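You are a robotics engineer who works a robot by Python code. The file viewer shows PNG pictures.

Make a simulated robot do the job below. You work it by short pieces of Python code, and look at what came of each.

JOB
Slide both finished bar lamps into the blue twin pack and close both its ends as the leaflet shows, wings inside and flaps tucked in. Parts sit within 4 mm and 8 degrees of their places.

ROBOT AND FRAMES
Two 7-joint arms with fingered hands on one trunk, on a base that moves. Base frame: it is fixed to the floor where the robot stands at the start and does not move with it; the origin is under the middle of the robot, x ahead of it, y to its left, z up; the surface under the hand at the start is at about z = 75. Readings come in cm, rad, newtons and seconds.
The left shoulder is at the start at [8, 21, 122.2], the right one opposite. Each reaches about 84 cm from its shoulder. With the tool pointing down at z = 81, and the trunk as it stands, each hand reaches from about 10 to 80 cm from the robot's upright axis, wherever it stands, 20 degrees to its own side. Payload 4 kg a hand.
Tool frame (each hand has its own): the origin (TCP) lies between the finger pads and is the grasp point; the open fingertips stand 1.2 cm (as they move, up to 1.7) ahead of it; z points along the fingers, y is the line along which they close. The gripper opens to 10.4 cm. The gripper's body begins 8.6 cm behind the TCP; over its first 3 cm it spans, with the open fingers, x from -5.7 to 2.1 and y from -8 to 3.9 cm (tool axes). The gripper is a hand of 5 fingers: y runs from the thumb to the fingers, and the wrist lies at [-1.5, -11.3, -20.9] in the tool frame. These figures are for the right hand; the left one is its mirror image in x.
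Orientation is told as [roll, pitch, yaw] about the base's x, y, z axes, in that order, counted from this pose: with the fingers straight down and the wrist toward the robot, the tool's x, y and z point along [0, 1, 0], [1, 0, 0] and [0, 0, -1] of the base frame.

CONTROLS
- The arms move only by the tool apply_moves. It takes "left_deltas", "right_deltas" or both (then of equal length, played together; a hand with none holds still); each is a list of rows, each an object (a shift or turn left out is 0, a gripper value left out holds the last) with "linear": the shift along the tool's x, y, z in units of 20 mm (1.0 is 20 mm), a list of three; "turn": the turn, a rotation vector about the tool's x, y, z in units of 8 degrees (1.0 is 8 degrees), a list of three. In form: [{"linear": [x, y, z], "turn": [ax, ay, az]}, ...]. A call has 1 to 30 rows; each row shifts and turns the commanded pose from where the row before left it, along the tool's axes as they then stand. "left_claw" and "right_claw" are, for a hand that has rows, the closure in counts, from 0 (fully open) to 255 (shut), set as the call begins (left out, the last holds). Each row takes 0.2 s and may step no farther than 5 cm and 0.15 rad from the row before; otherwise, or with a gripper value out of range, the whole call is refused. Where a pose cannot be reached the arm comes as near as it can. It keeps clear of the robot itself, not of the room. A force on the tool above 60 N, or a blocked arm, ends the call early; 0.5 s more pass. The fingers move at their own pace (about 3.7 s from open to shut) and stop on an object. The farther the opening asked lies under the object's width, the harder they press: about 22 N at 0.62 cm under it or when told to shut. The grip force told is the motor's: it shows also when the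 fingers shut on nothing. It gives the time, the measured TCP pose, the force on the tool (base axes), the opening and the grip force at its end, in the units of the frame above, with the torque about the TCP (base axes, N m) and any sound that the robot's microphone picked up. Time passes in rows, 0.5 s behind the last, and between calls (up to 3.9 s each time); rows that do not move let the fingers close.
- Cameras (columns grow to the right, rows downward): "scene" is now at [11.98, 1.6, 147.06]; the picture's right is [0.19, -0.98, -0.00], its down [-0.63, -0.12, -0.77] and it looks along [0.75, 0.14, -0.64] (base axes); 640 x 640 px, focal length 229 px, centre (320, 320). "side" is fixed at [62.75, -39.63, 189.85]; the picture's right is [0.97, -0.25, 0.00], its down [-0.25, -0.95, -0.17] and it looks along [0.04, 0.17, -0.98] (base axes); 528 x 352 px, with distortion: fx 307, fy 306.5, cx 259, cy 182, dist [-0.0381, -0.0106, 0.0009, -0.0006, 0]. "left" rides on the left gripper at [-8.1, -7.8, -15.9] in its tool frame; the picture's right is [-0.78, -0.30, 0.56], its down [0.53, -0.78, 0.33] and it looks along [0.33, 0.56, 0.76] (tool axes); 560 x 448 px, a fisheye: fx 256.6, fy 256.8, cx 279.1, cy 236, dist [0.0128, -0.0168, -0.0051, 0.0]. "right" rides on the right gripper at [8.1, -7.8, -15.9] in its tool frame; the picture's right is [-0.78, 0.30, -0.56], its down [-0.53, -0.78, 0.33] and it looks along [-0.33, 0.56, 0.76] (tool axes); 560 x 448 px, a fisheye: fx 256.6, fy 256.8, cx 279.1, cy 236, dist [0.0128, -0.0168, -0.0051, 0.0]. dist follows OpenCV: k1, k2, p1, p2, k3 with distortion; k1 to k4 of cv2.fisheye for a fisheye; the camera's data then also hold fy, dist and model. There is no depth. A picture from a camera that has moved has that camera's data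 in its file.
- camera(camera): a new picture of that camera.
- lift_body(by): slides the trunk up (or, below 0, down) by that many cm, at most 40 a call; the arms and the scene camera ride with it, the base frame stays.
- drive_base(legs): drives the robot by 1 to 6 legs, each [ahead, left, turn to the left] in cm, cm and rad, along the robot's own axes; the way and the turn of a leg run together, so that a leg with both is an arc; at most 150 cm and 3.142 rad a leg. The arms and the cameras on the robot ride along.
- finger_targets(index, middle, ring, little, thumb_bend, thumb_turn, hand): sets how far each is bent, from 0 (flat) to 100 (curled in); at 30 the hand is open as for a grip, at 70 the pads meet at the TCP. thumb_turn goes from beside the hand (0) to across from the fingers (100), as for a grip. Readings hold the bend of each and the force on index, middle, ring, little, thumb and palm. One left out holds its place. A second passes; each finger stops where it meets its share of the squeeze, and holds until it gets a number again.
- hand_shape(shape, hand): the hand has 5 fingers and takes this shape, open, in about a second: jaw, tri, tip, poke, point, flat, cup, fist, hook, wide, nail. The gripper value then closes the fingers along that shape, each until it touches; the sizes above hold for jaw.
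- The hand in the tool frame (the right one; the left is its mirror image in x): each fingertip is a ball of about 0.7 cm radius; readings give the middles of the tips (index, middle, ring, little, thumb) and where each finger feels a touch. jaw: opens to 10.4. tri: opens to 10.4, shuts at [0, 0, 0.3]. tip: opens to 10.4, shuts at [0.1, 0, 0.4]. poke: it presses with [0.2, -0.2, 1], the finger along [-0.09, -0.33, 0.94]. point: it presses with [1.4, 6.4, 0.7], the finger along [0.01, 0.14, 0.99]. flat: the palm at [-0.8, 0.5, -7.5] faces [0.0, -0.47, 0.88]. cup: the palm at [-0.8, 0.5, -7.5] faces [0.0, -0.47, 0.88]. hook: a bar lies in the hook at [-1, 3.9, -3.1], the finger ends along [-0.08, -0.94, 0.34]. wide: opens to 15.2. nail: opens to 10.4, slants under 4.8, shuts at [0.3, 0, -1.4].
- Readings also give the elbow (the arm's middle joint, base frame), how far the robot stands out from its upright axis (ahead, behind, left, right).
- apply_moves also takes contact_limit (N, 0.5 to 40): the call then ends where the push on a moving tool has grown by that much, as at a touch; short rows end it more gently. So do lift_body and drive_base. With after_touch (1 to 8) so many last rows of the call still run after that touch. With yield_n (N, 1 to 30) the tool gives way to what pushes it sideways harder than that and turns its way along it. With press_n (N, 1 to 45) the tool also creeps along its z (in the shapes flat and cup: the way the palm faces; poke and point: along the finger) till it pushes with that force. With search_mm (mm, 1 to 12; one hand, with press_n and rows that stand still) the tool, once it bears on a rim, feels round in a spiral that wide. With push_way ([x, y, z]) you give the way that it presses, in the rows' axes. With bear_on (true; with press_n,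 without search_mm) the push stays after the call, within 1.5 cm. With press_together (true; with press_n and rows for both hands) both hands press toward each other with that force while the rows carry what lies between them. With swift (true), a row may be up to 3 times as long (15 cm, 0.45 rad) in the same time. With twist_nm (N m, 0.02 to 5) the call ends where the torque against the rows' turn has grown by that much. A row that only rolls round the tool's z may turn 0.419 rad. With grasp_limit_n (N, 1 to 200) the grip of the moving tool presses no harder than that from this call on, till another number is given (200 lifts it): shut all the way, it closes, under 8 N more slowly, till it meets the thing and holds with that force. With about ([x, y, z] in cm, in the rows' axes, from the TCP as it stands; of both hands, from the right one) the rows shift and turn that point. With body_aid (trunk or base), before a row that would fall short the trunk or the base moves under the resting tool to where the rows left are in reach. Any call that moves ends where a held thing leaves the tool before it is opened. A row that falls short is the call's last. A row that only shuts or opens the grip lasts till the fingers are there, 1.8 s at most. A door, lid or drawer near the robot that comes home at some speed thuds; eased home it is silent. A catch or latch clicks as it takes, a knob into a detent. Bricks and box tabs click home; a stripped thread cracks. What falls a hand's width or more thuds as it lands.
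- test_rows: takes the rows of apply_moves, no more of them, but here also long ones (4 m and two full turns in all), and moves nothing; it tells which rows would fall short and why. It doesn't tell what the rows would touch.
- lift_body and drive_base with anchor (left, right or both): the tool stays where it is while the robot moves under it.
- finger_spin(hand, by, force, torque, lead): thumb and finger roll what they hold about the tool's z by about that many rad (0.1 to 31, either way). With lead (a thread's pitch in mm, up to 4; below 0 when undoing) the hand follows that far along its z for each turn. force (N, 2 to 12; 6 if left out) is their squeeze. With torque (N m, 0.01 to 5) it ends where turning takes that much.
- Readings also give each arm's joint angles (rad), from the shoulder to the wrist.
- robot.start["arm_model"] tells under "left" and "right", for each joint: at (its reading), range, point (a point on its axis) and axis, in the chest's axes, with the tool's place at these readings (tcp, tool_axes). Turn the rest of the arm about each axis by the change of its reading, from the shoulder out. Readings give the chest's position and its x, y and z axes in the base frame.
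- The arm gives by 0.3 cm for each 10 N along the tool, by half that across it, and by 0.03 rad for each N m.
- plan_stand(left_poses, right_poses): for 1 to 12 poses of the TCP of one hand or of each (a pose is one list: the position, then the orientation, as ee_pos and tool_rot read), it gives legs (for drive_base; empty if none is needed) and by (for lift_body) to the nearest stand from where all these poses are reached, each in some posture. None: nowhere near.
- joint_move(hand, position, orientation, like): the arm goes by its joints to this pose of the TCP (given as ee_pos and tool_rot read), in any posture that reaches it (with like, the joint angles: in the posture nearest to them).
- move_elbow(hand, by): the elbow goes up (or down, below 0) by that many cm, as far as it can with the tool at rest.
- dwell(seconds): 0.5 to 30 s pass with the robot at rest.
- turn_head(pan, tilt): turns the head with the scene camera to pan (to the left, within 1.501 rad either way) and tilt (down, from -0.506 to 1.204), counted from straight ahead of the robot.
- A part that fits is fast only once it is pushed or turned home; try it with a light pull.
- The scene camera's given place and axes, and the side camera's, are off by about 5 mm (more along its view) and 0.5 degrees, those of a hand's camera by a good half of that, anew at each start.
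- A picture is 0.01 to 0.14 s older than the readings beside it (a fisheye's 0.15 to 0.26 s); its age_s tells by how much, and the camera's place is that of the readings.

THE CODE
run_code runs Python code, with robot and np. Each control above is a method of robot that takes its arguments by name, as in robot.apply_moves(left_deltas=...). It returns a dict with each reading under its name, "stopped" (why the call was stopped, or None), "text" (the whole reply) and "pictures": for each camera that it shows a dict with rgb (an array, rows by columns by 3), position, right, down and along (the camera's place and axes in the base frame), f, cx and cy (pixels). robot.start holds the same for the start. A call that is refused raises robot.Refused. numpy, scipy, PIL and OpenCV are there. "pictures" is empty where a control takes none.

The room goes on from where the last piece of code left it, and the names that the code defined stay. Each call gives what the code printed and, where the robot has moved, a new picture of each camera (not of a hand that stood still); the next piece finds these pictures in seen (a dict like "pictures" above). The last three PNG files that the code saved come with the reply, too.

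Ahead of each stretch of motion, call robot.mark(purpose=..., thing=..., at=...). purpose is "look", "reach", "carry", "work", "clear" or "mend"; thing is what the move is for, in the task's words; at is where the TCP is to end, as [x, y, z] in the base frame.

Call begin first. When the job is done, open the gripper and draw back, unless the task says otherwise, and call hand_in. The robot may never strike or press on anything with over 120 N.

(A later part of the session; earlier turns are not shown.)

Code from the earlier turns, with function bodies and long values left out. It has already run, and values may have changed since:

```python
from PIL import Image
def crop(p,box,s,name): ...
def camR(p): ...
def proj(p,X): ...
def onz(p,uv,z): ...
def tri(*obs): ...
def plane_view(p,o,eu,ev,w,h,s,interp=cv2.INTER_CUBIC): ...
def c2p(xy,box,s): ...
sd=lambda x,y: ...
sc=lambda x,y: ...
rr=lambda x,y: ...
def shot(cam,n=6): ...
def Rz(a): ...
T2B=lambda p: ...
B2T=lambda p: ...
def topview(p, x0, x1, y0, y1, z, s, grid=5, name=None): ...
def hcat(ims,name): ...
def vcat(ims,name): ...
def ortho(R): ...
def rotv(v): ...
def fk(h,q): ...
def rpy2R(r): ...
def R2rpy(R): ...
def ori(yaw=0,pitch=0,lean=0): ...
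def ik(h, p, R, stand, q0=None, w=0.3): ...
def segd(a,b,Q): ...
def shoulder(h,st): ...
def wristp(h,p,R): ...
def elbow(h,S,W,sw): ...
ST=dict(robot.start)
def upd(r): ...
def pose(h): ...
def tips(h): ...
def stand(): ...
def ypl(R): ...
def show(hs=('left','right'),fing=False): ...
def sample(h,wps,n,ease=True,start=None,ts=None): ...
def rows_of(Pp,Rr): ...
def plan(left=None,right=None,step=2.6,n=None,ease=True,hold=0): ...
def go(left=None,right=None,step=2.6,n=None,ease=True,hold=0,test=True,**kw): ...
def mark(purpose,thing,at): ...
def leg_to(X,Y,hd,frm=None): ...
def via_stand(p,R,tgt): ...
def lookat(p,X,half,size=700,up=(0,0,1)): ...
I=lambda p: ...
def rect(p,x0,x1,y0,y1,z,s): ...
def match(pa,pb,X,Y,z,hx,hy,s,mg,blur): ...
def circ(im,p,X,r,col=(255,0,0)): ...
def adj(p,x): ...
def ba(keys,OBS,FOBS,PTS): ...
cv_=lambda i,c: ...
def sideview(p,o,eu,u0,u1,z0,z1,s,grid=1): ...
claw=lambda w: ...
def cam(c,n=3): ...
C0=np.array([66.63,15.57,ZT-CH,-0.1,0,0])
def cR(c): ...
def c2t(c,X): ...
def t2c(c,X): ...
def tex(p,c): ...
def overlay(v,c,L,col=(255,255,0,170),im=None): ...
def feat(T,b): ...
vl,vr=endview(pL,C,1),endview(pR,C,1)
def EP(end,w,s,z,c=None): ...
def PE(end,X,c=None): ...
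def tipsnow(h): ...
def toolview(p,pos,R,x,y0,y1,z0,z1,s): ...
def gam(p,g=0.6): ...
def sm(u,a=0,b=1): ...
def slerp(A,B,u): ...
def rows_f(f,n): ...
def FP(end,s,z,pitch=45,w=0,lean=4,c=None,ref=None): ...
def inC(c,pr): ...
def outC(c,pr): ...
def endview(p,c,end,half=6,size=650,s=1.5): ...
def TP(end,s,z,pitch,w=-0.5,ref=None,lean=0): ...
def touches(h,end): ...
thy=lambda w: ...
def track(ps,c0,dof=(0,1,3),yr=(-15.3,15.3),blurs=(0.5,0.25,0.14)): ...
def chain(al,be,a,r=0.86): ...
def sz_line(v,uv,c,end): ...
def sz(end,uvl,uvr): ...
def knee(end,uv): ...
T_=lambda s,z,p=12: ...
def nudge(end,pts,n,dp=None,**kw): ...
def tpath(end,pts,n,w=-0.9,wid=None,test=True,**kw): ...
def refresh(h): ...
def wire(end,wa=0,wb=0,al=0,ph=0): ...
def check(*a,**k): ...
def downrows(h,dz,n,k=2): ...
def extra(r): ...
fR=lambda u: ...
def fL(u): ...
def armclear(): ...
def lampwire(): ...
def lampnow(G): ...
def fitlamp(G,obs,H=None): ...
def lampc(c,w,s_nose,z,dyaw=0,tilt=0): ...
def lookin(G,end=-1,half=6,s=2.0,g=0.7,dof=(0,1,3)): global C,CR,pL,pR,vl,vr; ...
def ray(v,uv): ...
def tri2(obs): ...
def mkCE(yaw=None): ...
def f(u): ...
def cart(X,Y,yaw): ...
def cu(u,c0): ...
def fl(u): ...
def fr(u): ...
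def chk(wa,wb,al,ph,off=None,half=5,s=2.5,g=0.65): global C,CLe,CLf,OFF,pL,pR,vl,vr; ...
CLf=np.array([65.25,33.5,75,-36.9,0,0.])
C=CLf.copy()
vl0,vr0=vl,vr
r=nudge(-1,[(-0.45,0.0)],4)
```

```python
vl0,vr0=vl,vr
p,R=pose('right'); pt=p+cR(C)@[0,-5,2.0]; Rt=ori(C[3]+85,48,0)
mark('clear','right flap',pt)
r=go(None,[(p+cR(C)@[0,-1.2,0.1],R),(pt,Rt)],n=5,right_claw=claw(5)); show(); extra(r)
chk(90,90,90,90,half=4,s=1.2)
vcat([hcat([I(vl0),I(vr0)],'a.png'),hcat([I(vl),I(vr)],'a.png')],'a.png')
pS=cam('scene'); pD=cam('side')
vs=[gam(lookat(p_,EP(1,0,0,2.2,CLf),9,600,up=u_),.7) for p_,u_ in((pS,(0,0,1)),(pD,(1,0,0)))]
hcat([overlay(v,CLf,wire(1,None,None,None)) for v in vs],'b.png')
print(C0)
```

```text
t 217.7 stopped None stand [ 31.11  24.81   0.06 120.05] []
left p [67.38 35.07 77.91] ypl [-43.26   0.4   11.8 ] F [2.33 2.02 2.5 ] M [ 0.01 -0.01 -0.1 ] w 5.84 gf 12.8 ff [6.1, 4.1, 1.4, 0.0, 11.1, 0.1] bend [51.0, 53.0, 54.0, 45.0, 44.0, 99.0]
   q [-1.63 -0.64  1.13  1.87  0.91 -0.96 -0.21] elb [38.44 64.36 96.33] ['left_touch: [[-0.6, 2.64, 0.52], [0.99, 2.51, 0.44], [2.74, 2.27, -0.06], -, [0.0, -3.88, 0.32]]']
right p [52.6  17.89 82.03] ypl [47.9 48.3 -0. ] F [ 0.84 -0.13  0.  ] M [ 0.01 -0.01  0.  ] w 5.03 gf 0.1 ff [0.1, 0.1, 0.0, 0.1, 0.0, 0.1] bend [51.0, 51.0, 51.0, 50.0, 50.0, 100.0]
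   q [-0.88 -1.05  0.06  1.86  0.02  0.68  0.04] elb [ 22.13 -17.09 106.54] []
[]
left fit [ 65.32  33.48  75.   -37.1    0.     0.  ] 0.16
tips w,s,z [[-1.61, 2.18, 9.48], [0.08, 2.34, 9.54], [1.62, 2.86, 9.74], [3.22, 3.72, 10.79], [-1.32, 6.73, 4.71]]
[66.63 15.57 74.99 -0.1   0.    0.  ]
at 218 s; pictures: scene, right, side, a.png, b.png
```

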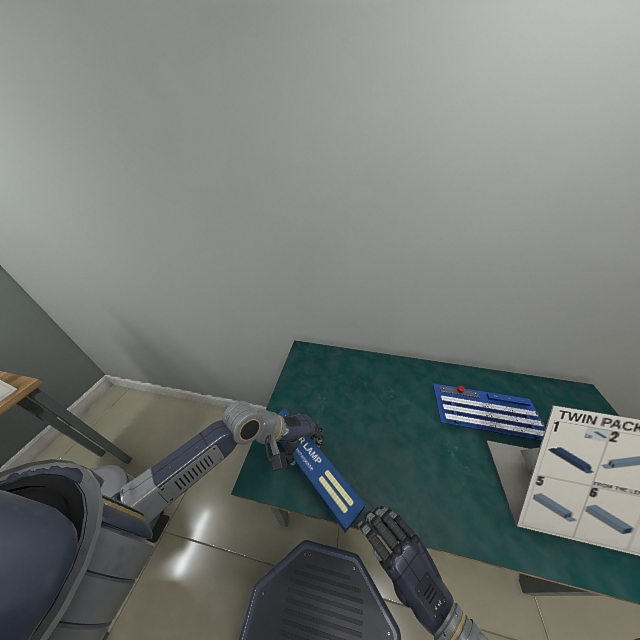

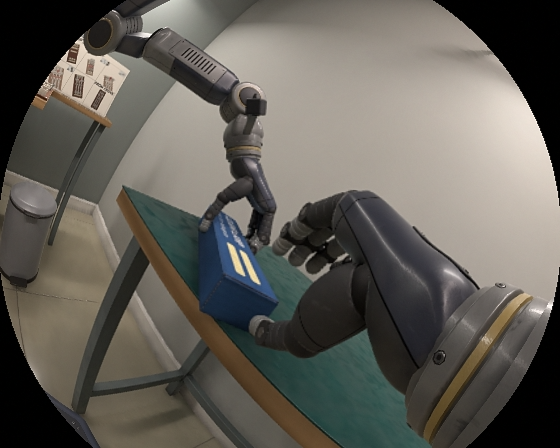

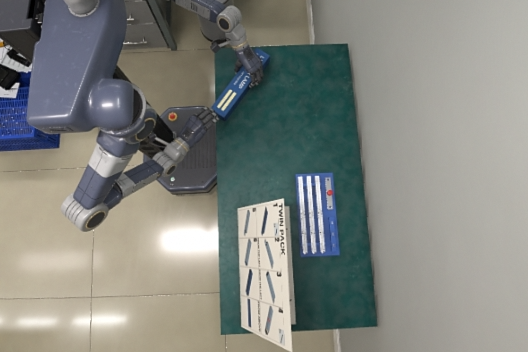

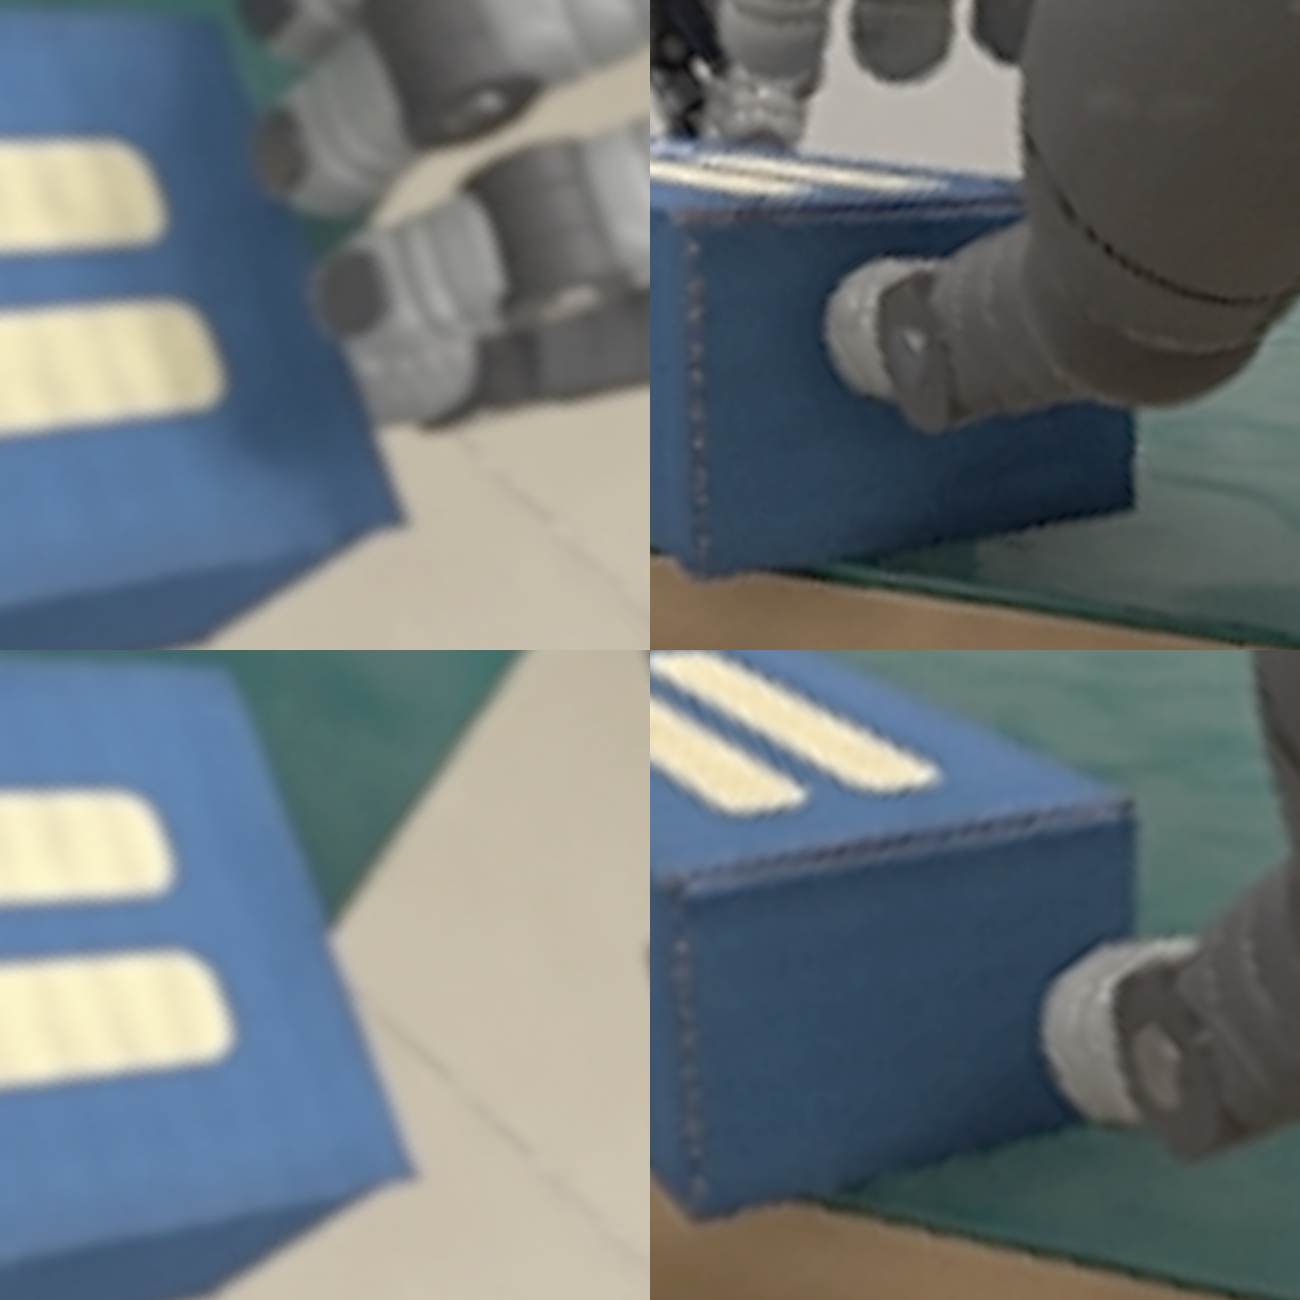

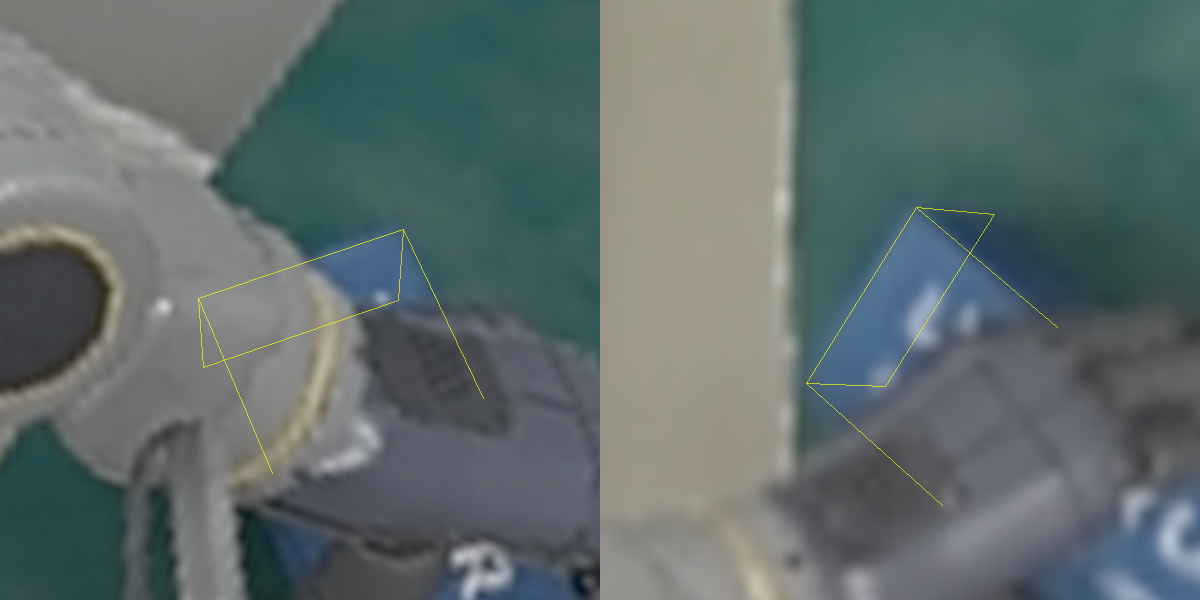

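```python
Cs=CLf.copy(); GC=inC(Cs,pose('left')); Ce=np.array([66.63,15.57,75,0,0,0.])
def cu(u):
    c=Cs.copy(); c[0]+=(Ce[0]-Cs[0])*sm(u,0.08,0.6); c[1]+=(Ce[1]-Cs[1])*sm(u,0.12,0.9); c[3]+=(Ce[3]-Cs[3])*sm(u,0.08,0.85); return c
def fl(u):
    p,R=outC(cu(u),GC); return p+[0,0,0.7*(sm(u,0.0,0.15)-sm(u,0.85,1))+0.1*u],R
p0,R0r=pose('right'); pe,Re=np.array([52,-3,94.]),ori(15,35,0)
def fr(u):
    a=sm(u+0.1,0,1.0); a=(a-sm(.1))/(1-sm(.1)); return p0+(pe-p0)*a,slerp(R0r,Re,a)
for u in np.linspace(0,1,9): print(EP(-1,-3.2,0,4.9,cu(u)).round(1),(fr(u)[0]+fr(u)[1]@ST['right_fingertips'][4]).round(1))
a=dict(left_deltas=rows_f(fl,20),right_deltas=rows_f(fr,20)); t=robot.test_rows(**a)['text']; print(t[:400])
if t.startswith('every row'):
    mark('carry','blue twin pack',fl(1)[0])
    r=upd(robot.apply_moves(**a,right_claw=0)); show(); extra(r)
    refresh('left'); pL=cam('left'); CLf,e=track(pL,Ce,yr=(-15.3,1)); print(CLf,e)
```

```text
[53.3 22.8 79.9] [51.3 16.2 79.6]
[53.4 22.7 79.9] [51.1 14.1 80.8]
[54.5 20.6 79.9] [50.8 11.  82.8]
[56.6 16.  79.9] [50.4  7.2 85.1]
[59.1 10.6 79.9] [50.1  3.4 87.4]
[61.4  5.5 79.9] [49.8  0.  89.5]
[63.   1.6 79.9] [49.6 -2.5 91.1]
[63.4 -0.2 79.9] [49.5 -3.7 91.9]
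[63.4 -0.2 79.9] [49.5 -3.7 91.9]
right hand would fall short: row 11, 12, 13, 14, 15, 16, 17 (row 11: the arm would meet the robot's body; short by 1.0 cm and 0.017 rad; another posture of the arm reaches the last pose; with body_aid the robot looks for a place from which the rows are in reach)
left fingertips at the last pose, as now bent (base frame): [[72.3, 2.4, 77.6], [72.7, 3.9, 77.3], [73.1, 5.6, 77.3], [74.8, 6.9, 78.2],
at 218 s; pictures: scene, side
```

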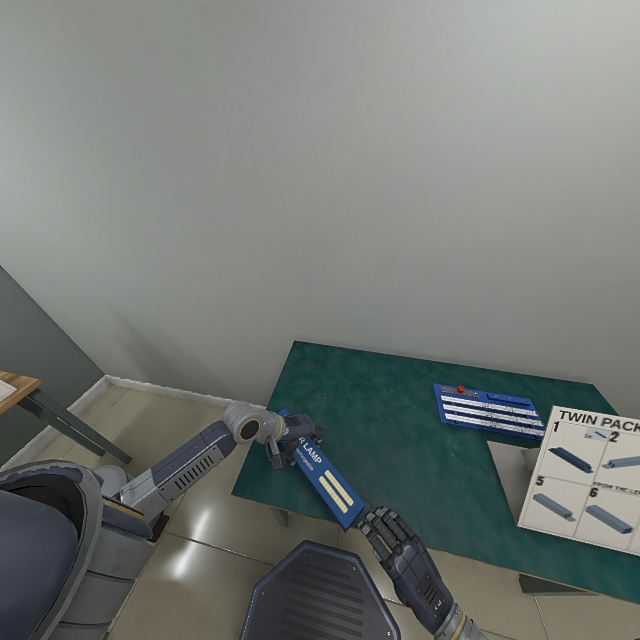

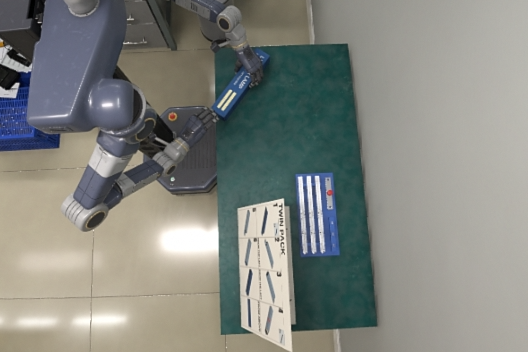

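```python
for pe,Re in[(np.array([53,-7,86.]),ori(28,50,0)),(np.array([55,-7,87.]),ori(25,55,0)),(np.array([55,-5,85.]),ori(30,55,0))]:
    a=dict(left_deltas=rows_f(fl,20),right_deltas=rows_f(fr,20)); t=robot.test_rows(**a)['text']; print(pe,t[:200])
    if t.startswith('every row'): break
d=[np.linalg.norm(EP(-1,-3.2,0,4.9,cu(u))-(fr(u)[0]+fr(u)[1]@[0,-6,0.2])) for u in np.linspace(0,1,21)]; print(np.round(d,1), [PE(-1,fr(u)[0]+fr(u)[1]@[0,-4,0.2],cu(u))[1].round(1) for u in np.linspace(0,1,11)])
if t.startswith('every row'):
    mark('carry','blue twin pack',fl(1)[0])
    r=upd(robot.apply_moves(**a,right_claw=0)); show(); extra(r)
    refresh('left'); pL=cam('left'); CLf,e=track(pL,Ce,yr=(-15.3,1)); print(CLf,e)
```

```text
[53. -7. 86.] every row is in reach
left fingertips at the last pose, as now bent (base frame): [[72.3, 2.4, 77.6], [72.7, 3.9, 77.3], [73.1, 5.6, 77.3], [74.8, 6.9, 78.2], [65.3, 5.1, 77.6]]
right fingertips at th
[ 8.8  9.5 10.5 11.5 12.2 12.8 13.1 13.4 13.6 13.9 14.2 14.6 15.  15.3 15.7 16.  16.2 16.2 16.2 16.2 16.2] [np.float64(6.9), np.float64(8.4), np.float64(10.4), np.float64(11.8), np.float64(12.3), np.float64(11.9), np.float64(10.7), np.float64(9.3), np.float64(8.2), np.float64(7.9), np.float64(7.9)]
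t 222.2 stopped None stand [ 31.11  24.81   0.06 119.99] []
left p [67.21 18.05 77.78] ypl [-6.36  0.23 11.97] F [ 0.59 -0.39  0.4 ] M [-0.03 -0.08  0.03] w 5.84 gf 13.2 ff [6.9, 3.4, 1.8, 0.1, 10.8, 0.1] bend [51.0, 52.0, 54.0, 45.0, 43.0, 99.0]
   q [-1.62 -0.    0.75  1.78 -0.33 -1.18  0.86] elb [37.98 47.24 90.25] ['left_touch: [[-0.67, 2.71, 0.54], [1.05, 2.44, 0.43], [2.77, 2.31, 0.05], -, [0.0, -3.98, 0.23]]']
right p [52.66 -6.99 85.72] ypl [27.96 50.19 -0.23] F [-0.33  0.13  0.3 ] M [ 0.03 -0.03  0.02] w 9.64 gf 0.0 ff [0.1, 0.1, 0.0, 0.1, 0.1, 0.1] bend [31.0, 30.0, 30.0, 31.0, 34.0, 98.0]
   q [-0.21 -0.98  0.86  1.65 -0.69  1.34  1.05] elb [ 13.97  -0.15 103.94] []
[]
[66.31 15.57 75.    0.06  0.    0.  ] 0.14
at 223 s; pictures: scene, right, left, side
```

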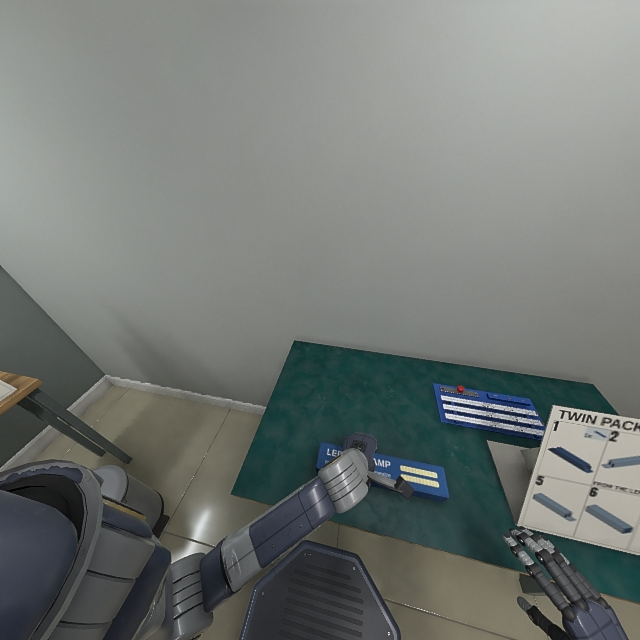

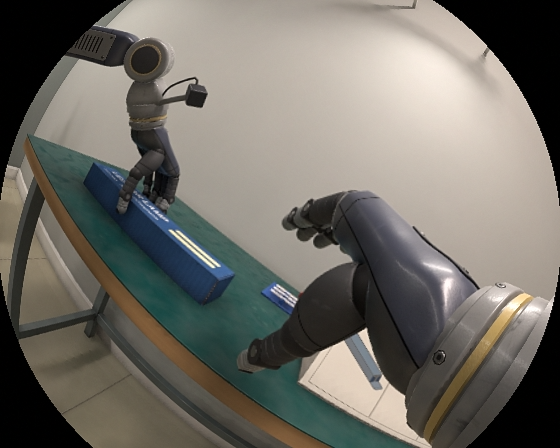

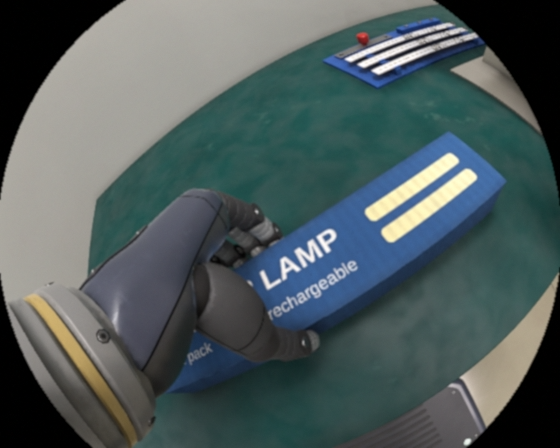

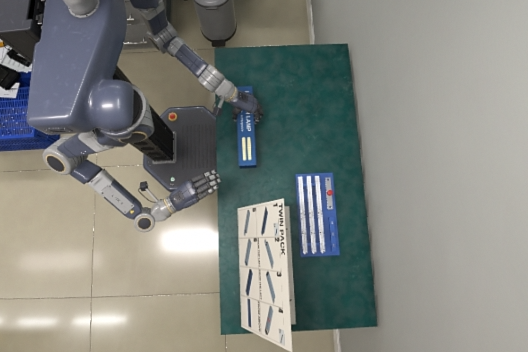

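```python
p,R=pose('left'); pt=np.array([64,46,86.]); Rt=ori(-15,12,15)
a=plan([(p+[0,0.6,4.2],R),(p+[-0.5,7,8],slerp(R,Rt,.25)),(pt,Rt)],None,n=13)
a['left_deltas']=[{'linear':[0,0,0]}]*4+a['left_deltas']; t=robot.test_rows(**a)['text']; print(t[:200])
if t.startswith('every row'):
    mark('clear','blue twin pack',pt)
    r=upd(robot.apply_moves(**a,left_claw=0)); show(); extra(r)
    pL,pR,pS,pD=cam('left'),cam('right'),cam('scene'),cam('side')
    c,e=track(pL,CLf); print(c,e)
    v=[gam(lookat(pL,EP(1,0,0,2.2,c),5,650),.6),gam(lookat(pR,EP(-1,0,0,2.2,c),5,650),.6)]
    hcat([I(x) for x in v],'a.png'); topview(pS,50,112,-40,55,79.4,12,name='b.png')
```

```text
every row is in reach
left fingertips at the last pose, as now bent (base frame): [[74.6, 29.9, 86.4], [75.2, 31.4, 86.0], [75.8, 33.1, 85.9], [77.6, 34.1, 86.9], [68.2, 33.7, 84.8]]
t 231.1 stopped None stand [ 31.11  24.81   0.06 120.08] []
left p [64.   46.19 85.85] ypl [-14.61  12.2   15.18] F [-0.24  0.15  0.2 ] M [ 0.01 -0.05  0.03] w 9.38 gf 0.0 ff [0.0, 0.1, 0.0, 0.0, 0.0, 0.0] bend [32.0, 30.0, 30.0, 32.0, 35.0, 97.0]
   q [-1.08 -1.16  0.84  2.2   1.   -0.43  0.06] elb [ 24.46  69.8  109.1 ] []
right p [52.59 -6.83 85.85] ypl [28.07 50.19 -0.11] F [ 0.1  -0.49  0.4 ] M [-0.02 -0.   -0.05] w 9.64 gf 0.1 ff [0.0, 0.1, 0.0, 0.1, 0.0, 0.0] bend [31.0, 30.0, 30.0, 31.0, 34.0, 98.0]
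   q [-0.21 -0.98  0.86  1.64 -0.69  1.34  1.05] elb [ 14.15  -0.37 104.42] []
[]
[66.56 15.51 75.    0.23  0.    0.  ] 0.29
at 234 s; pictures: scene, left, side, a.png, b.png
```

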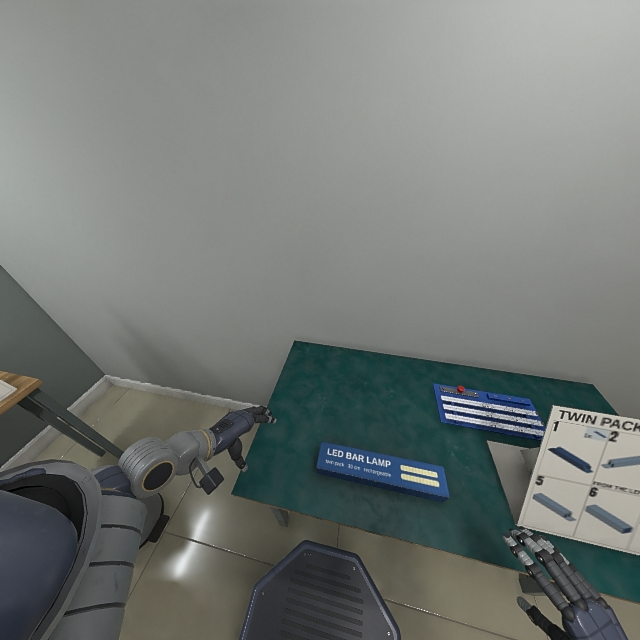

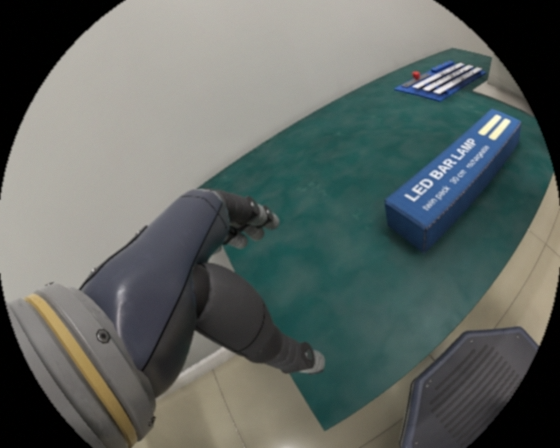

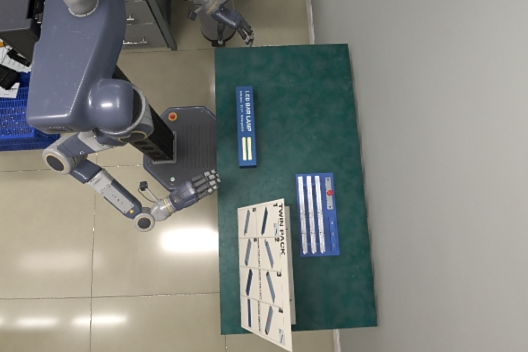

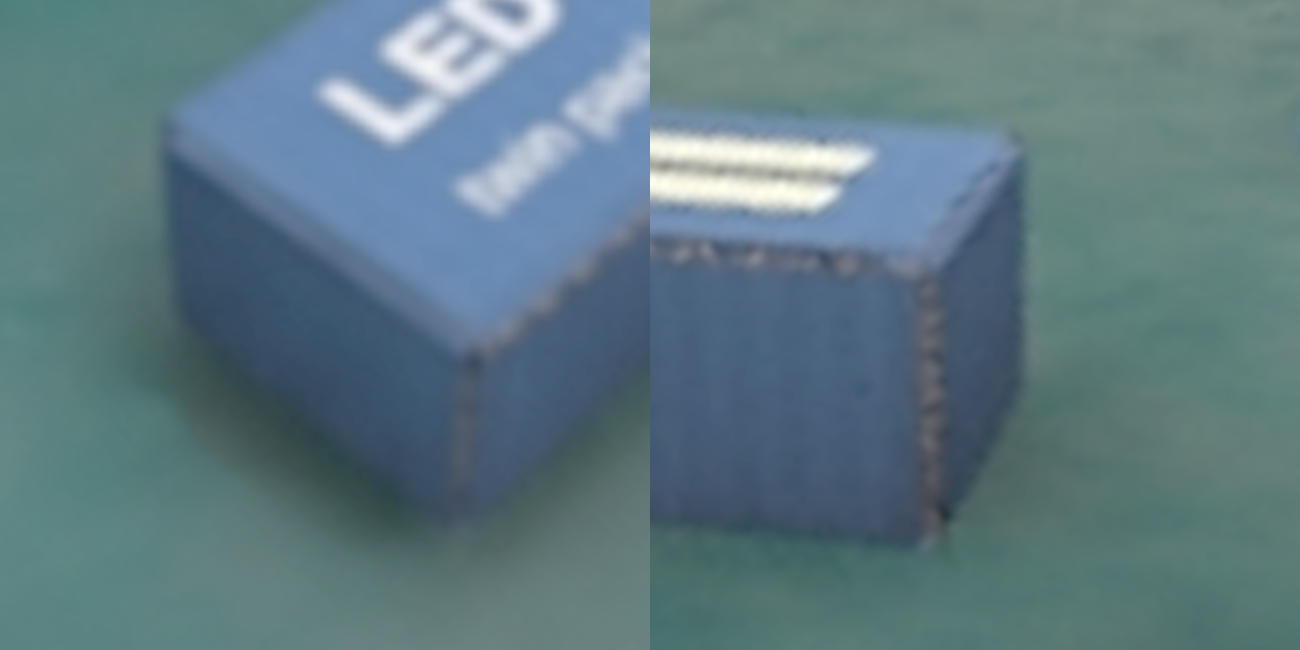

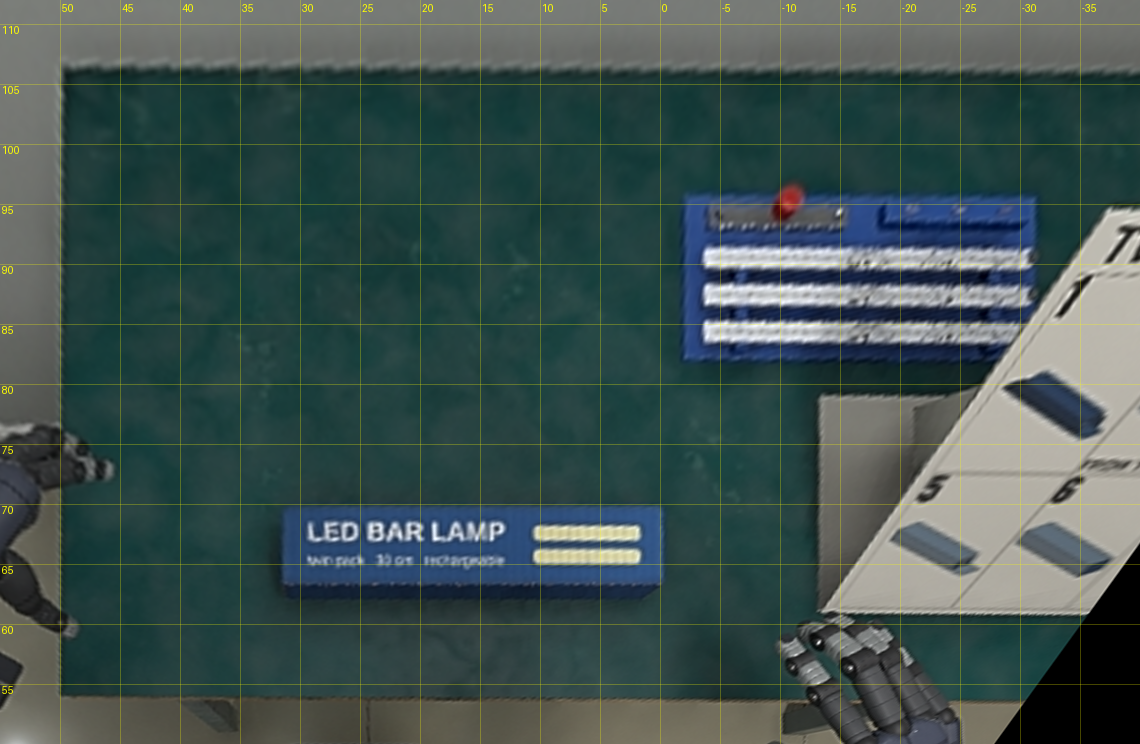

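```python
pL,pR=cam('left',8),cam('right',8)
def st(v):
    q=dict(v); A=np.asarray(v['rgb'],float); q['rgb']=np.clip((A-np.percentile(A,1))/(np.percentile(A,90)-np.percentile(A,1)),0,1)**0.8*255; return q
v=[st(lookat(pL,EP(1,-1,0,2.5,c),3.6,700)),st(lookat(pR,EP(-1,-1,0,2.3,c),3.6,700))]
hcat([I(x) for x in v],'a.png')
for x,end in zip(v,(1,-1)):
    print(end,{n:proj(x,T2B(EP(end,*X,c))).round(0).tolist() for n,X in dict(top=(-3.1,0,4.38),top_s05=(-3.1,.5,4.38),z425=(-3.1,0,4.25),bot=(-3.1,0,0.05),bot_s05=(-3.1,.5,.05),ftop=(3.2,0,4.38),fbot=(3.2,0,0.05)).items()})
```

```text
1 {'top': [515.0, 340.0], 'top_s05': [481.0, 370.0], 'z425': [514.0, 348.0], 'bot': [497.0, 598.0], 'bot_s05': [467.0, 627.0], 'ftop': [49.0, 26.0], 'fbot': [79.0, 295.0]}
-1 {'top': [299.0, 224.0], 'top_s05': [350.0, 228.0], 'z425': [299.0, 237.0], 'bot': [302.0, 635.0], 'bot_s05': [350.0, 640.0], 'ftop': [436.0, 44.0], 'fbot': [433.0, 402.0]}
at 240 s; pictures: a.png
```

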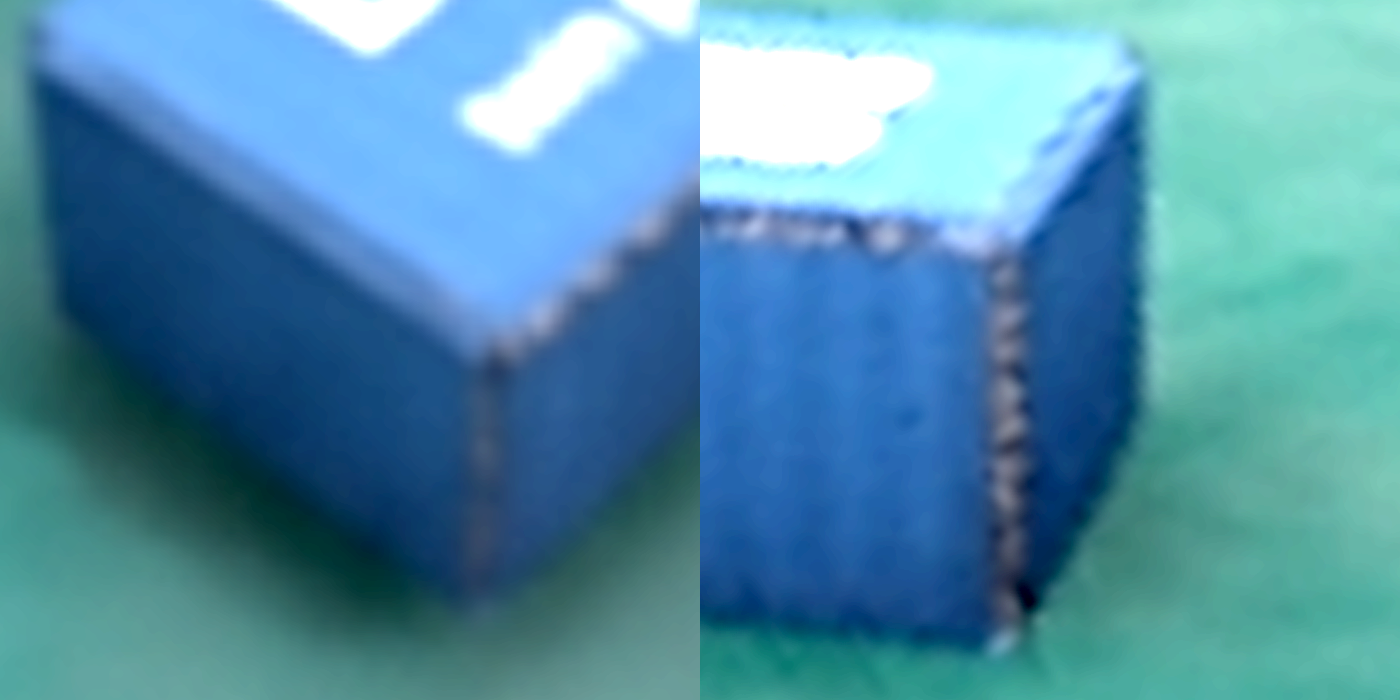

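```python
A=np.asarray(robot.start['pictures']['side']['rgb']); B=np.asarray(robot.camera(camera='side')['pictures']['side']['rgb'])
hcat([Image.fromarray(x.astype(np.uint8)).resize((792,528),Image.LANCZOS) for x in (A,B)],'c.png'); print('ok')
```

```text
ok
at 242 s; pictures: c.png
```

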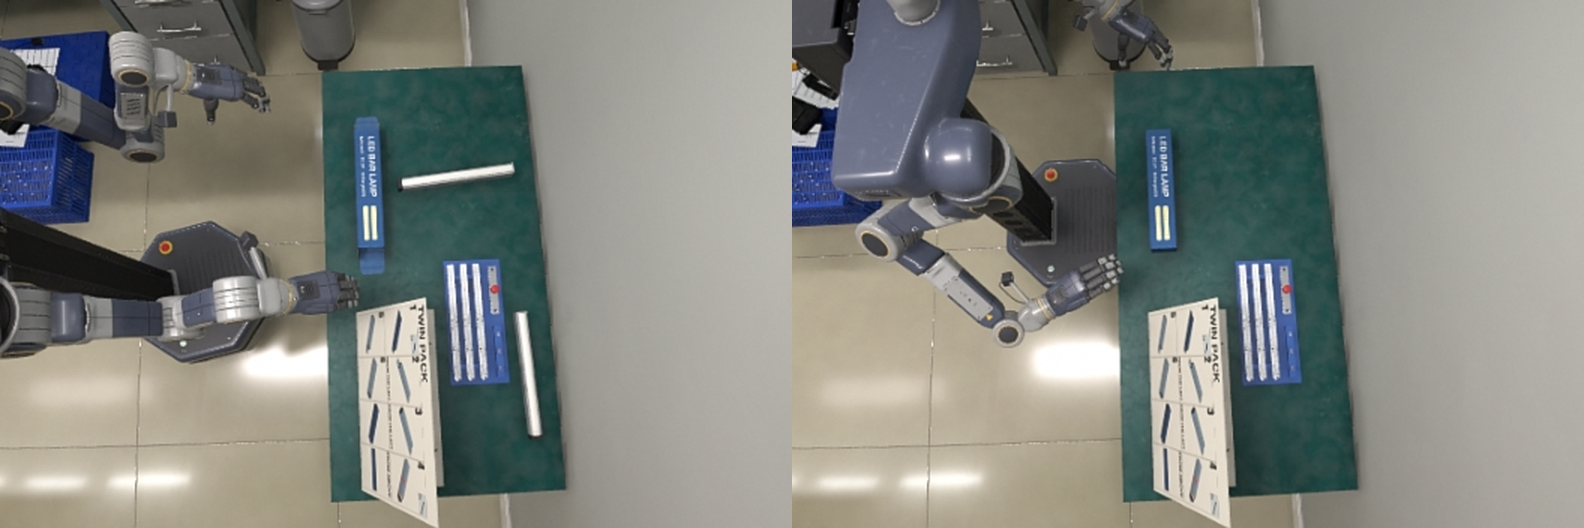

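Request:
hand_in()

```text
Handed in.
```

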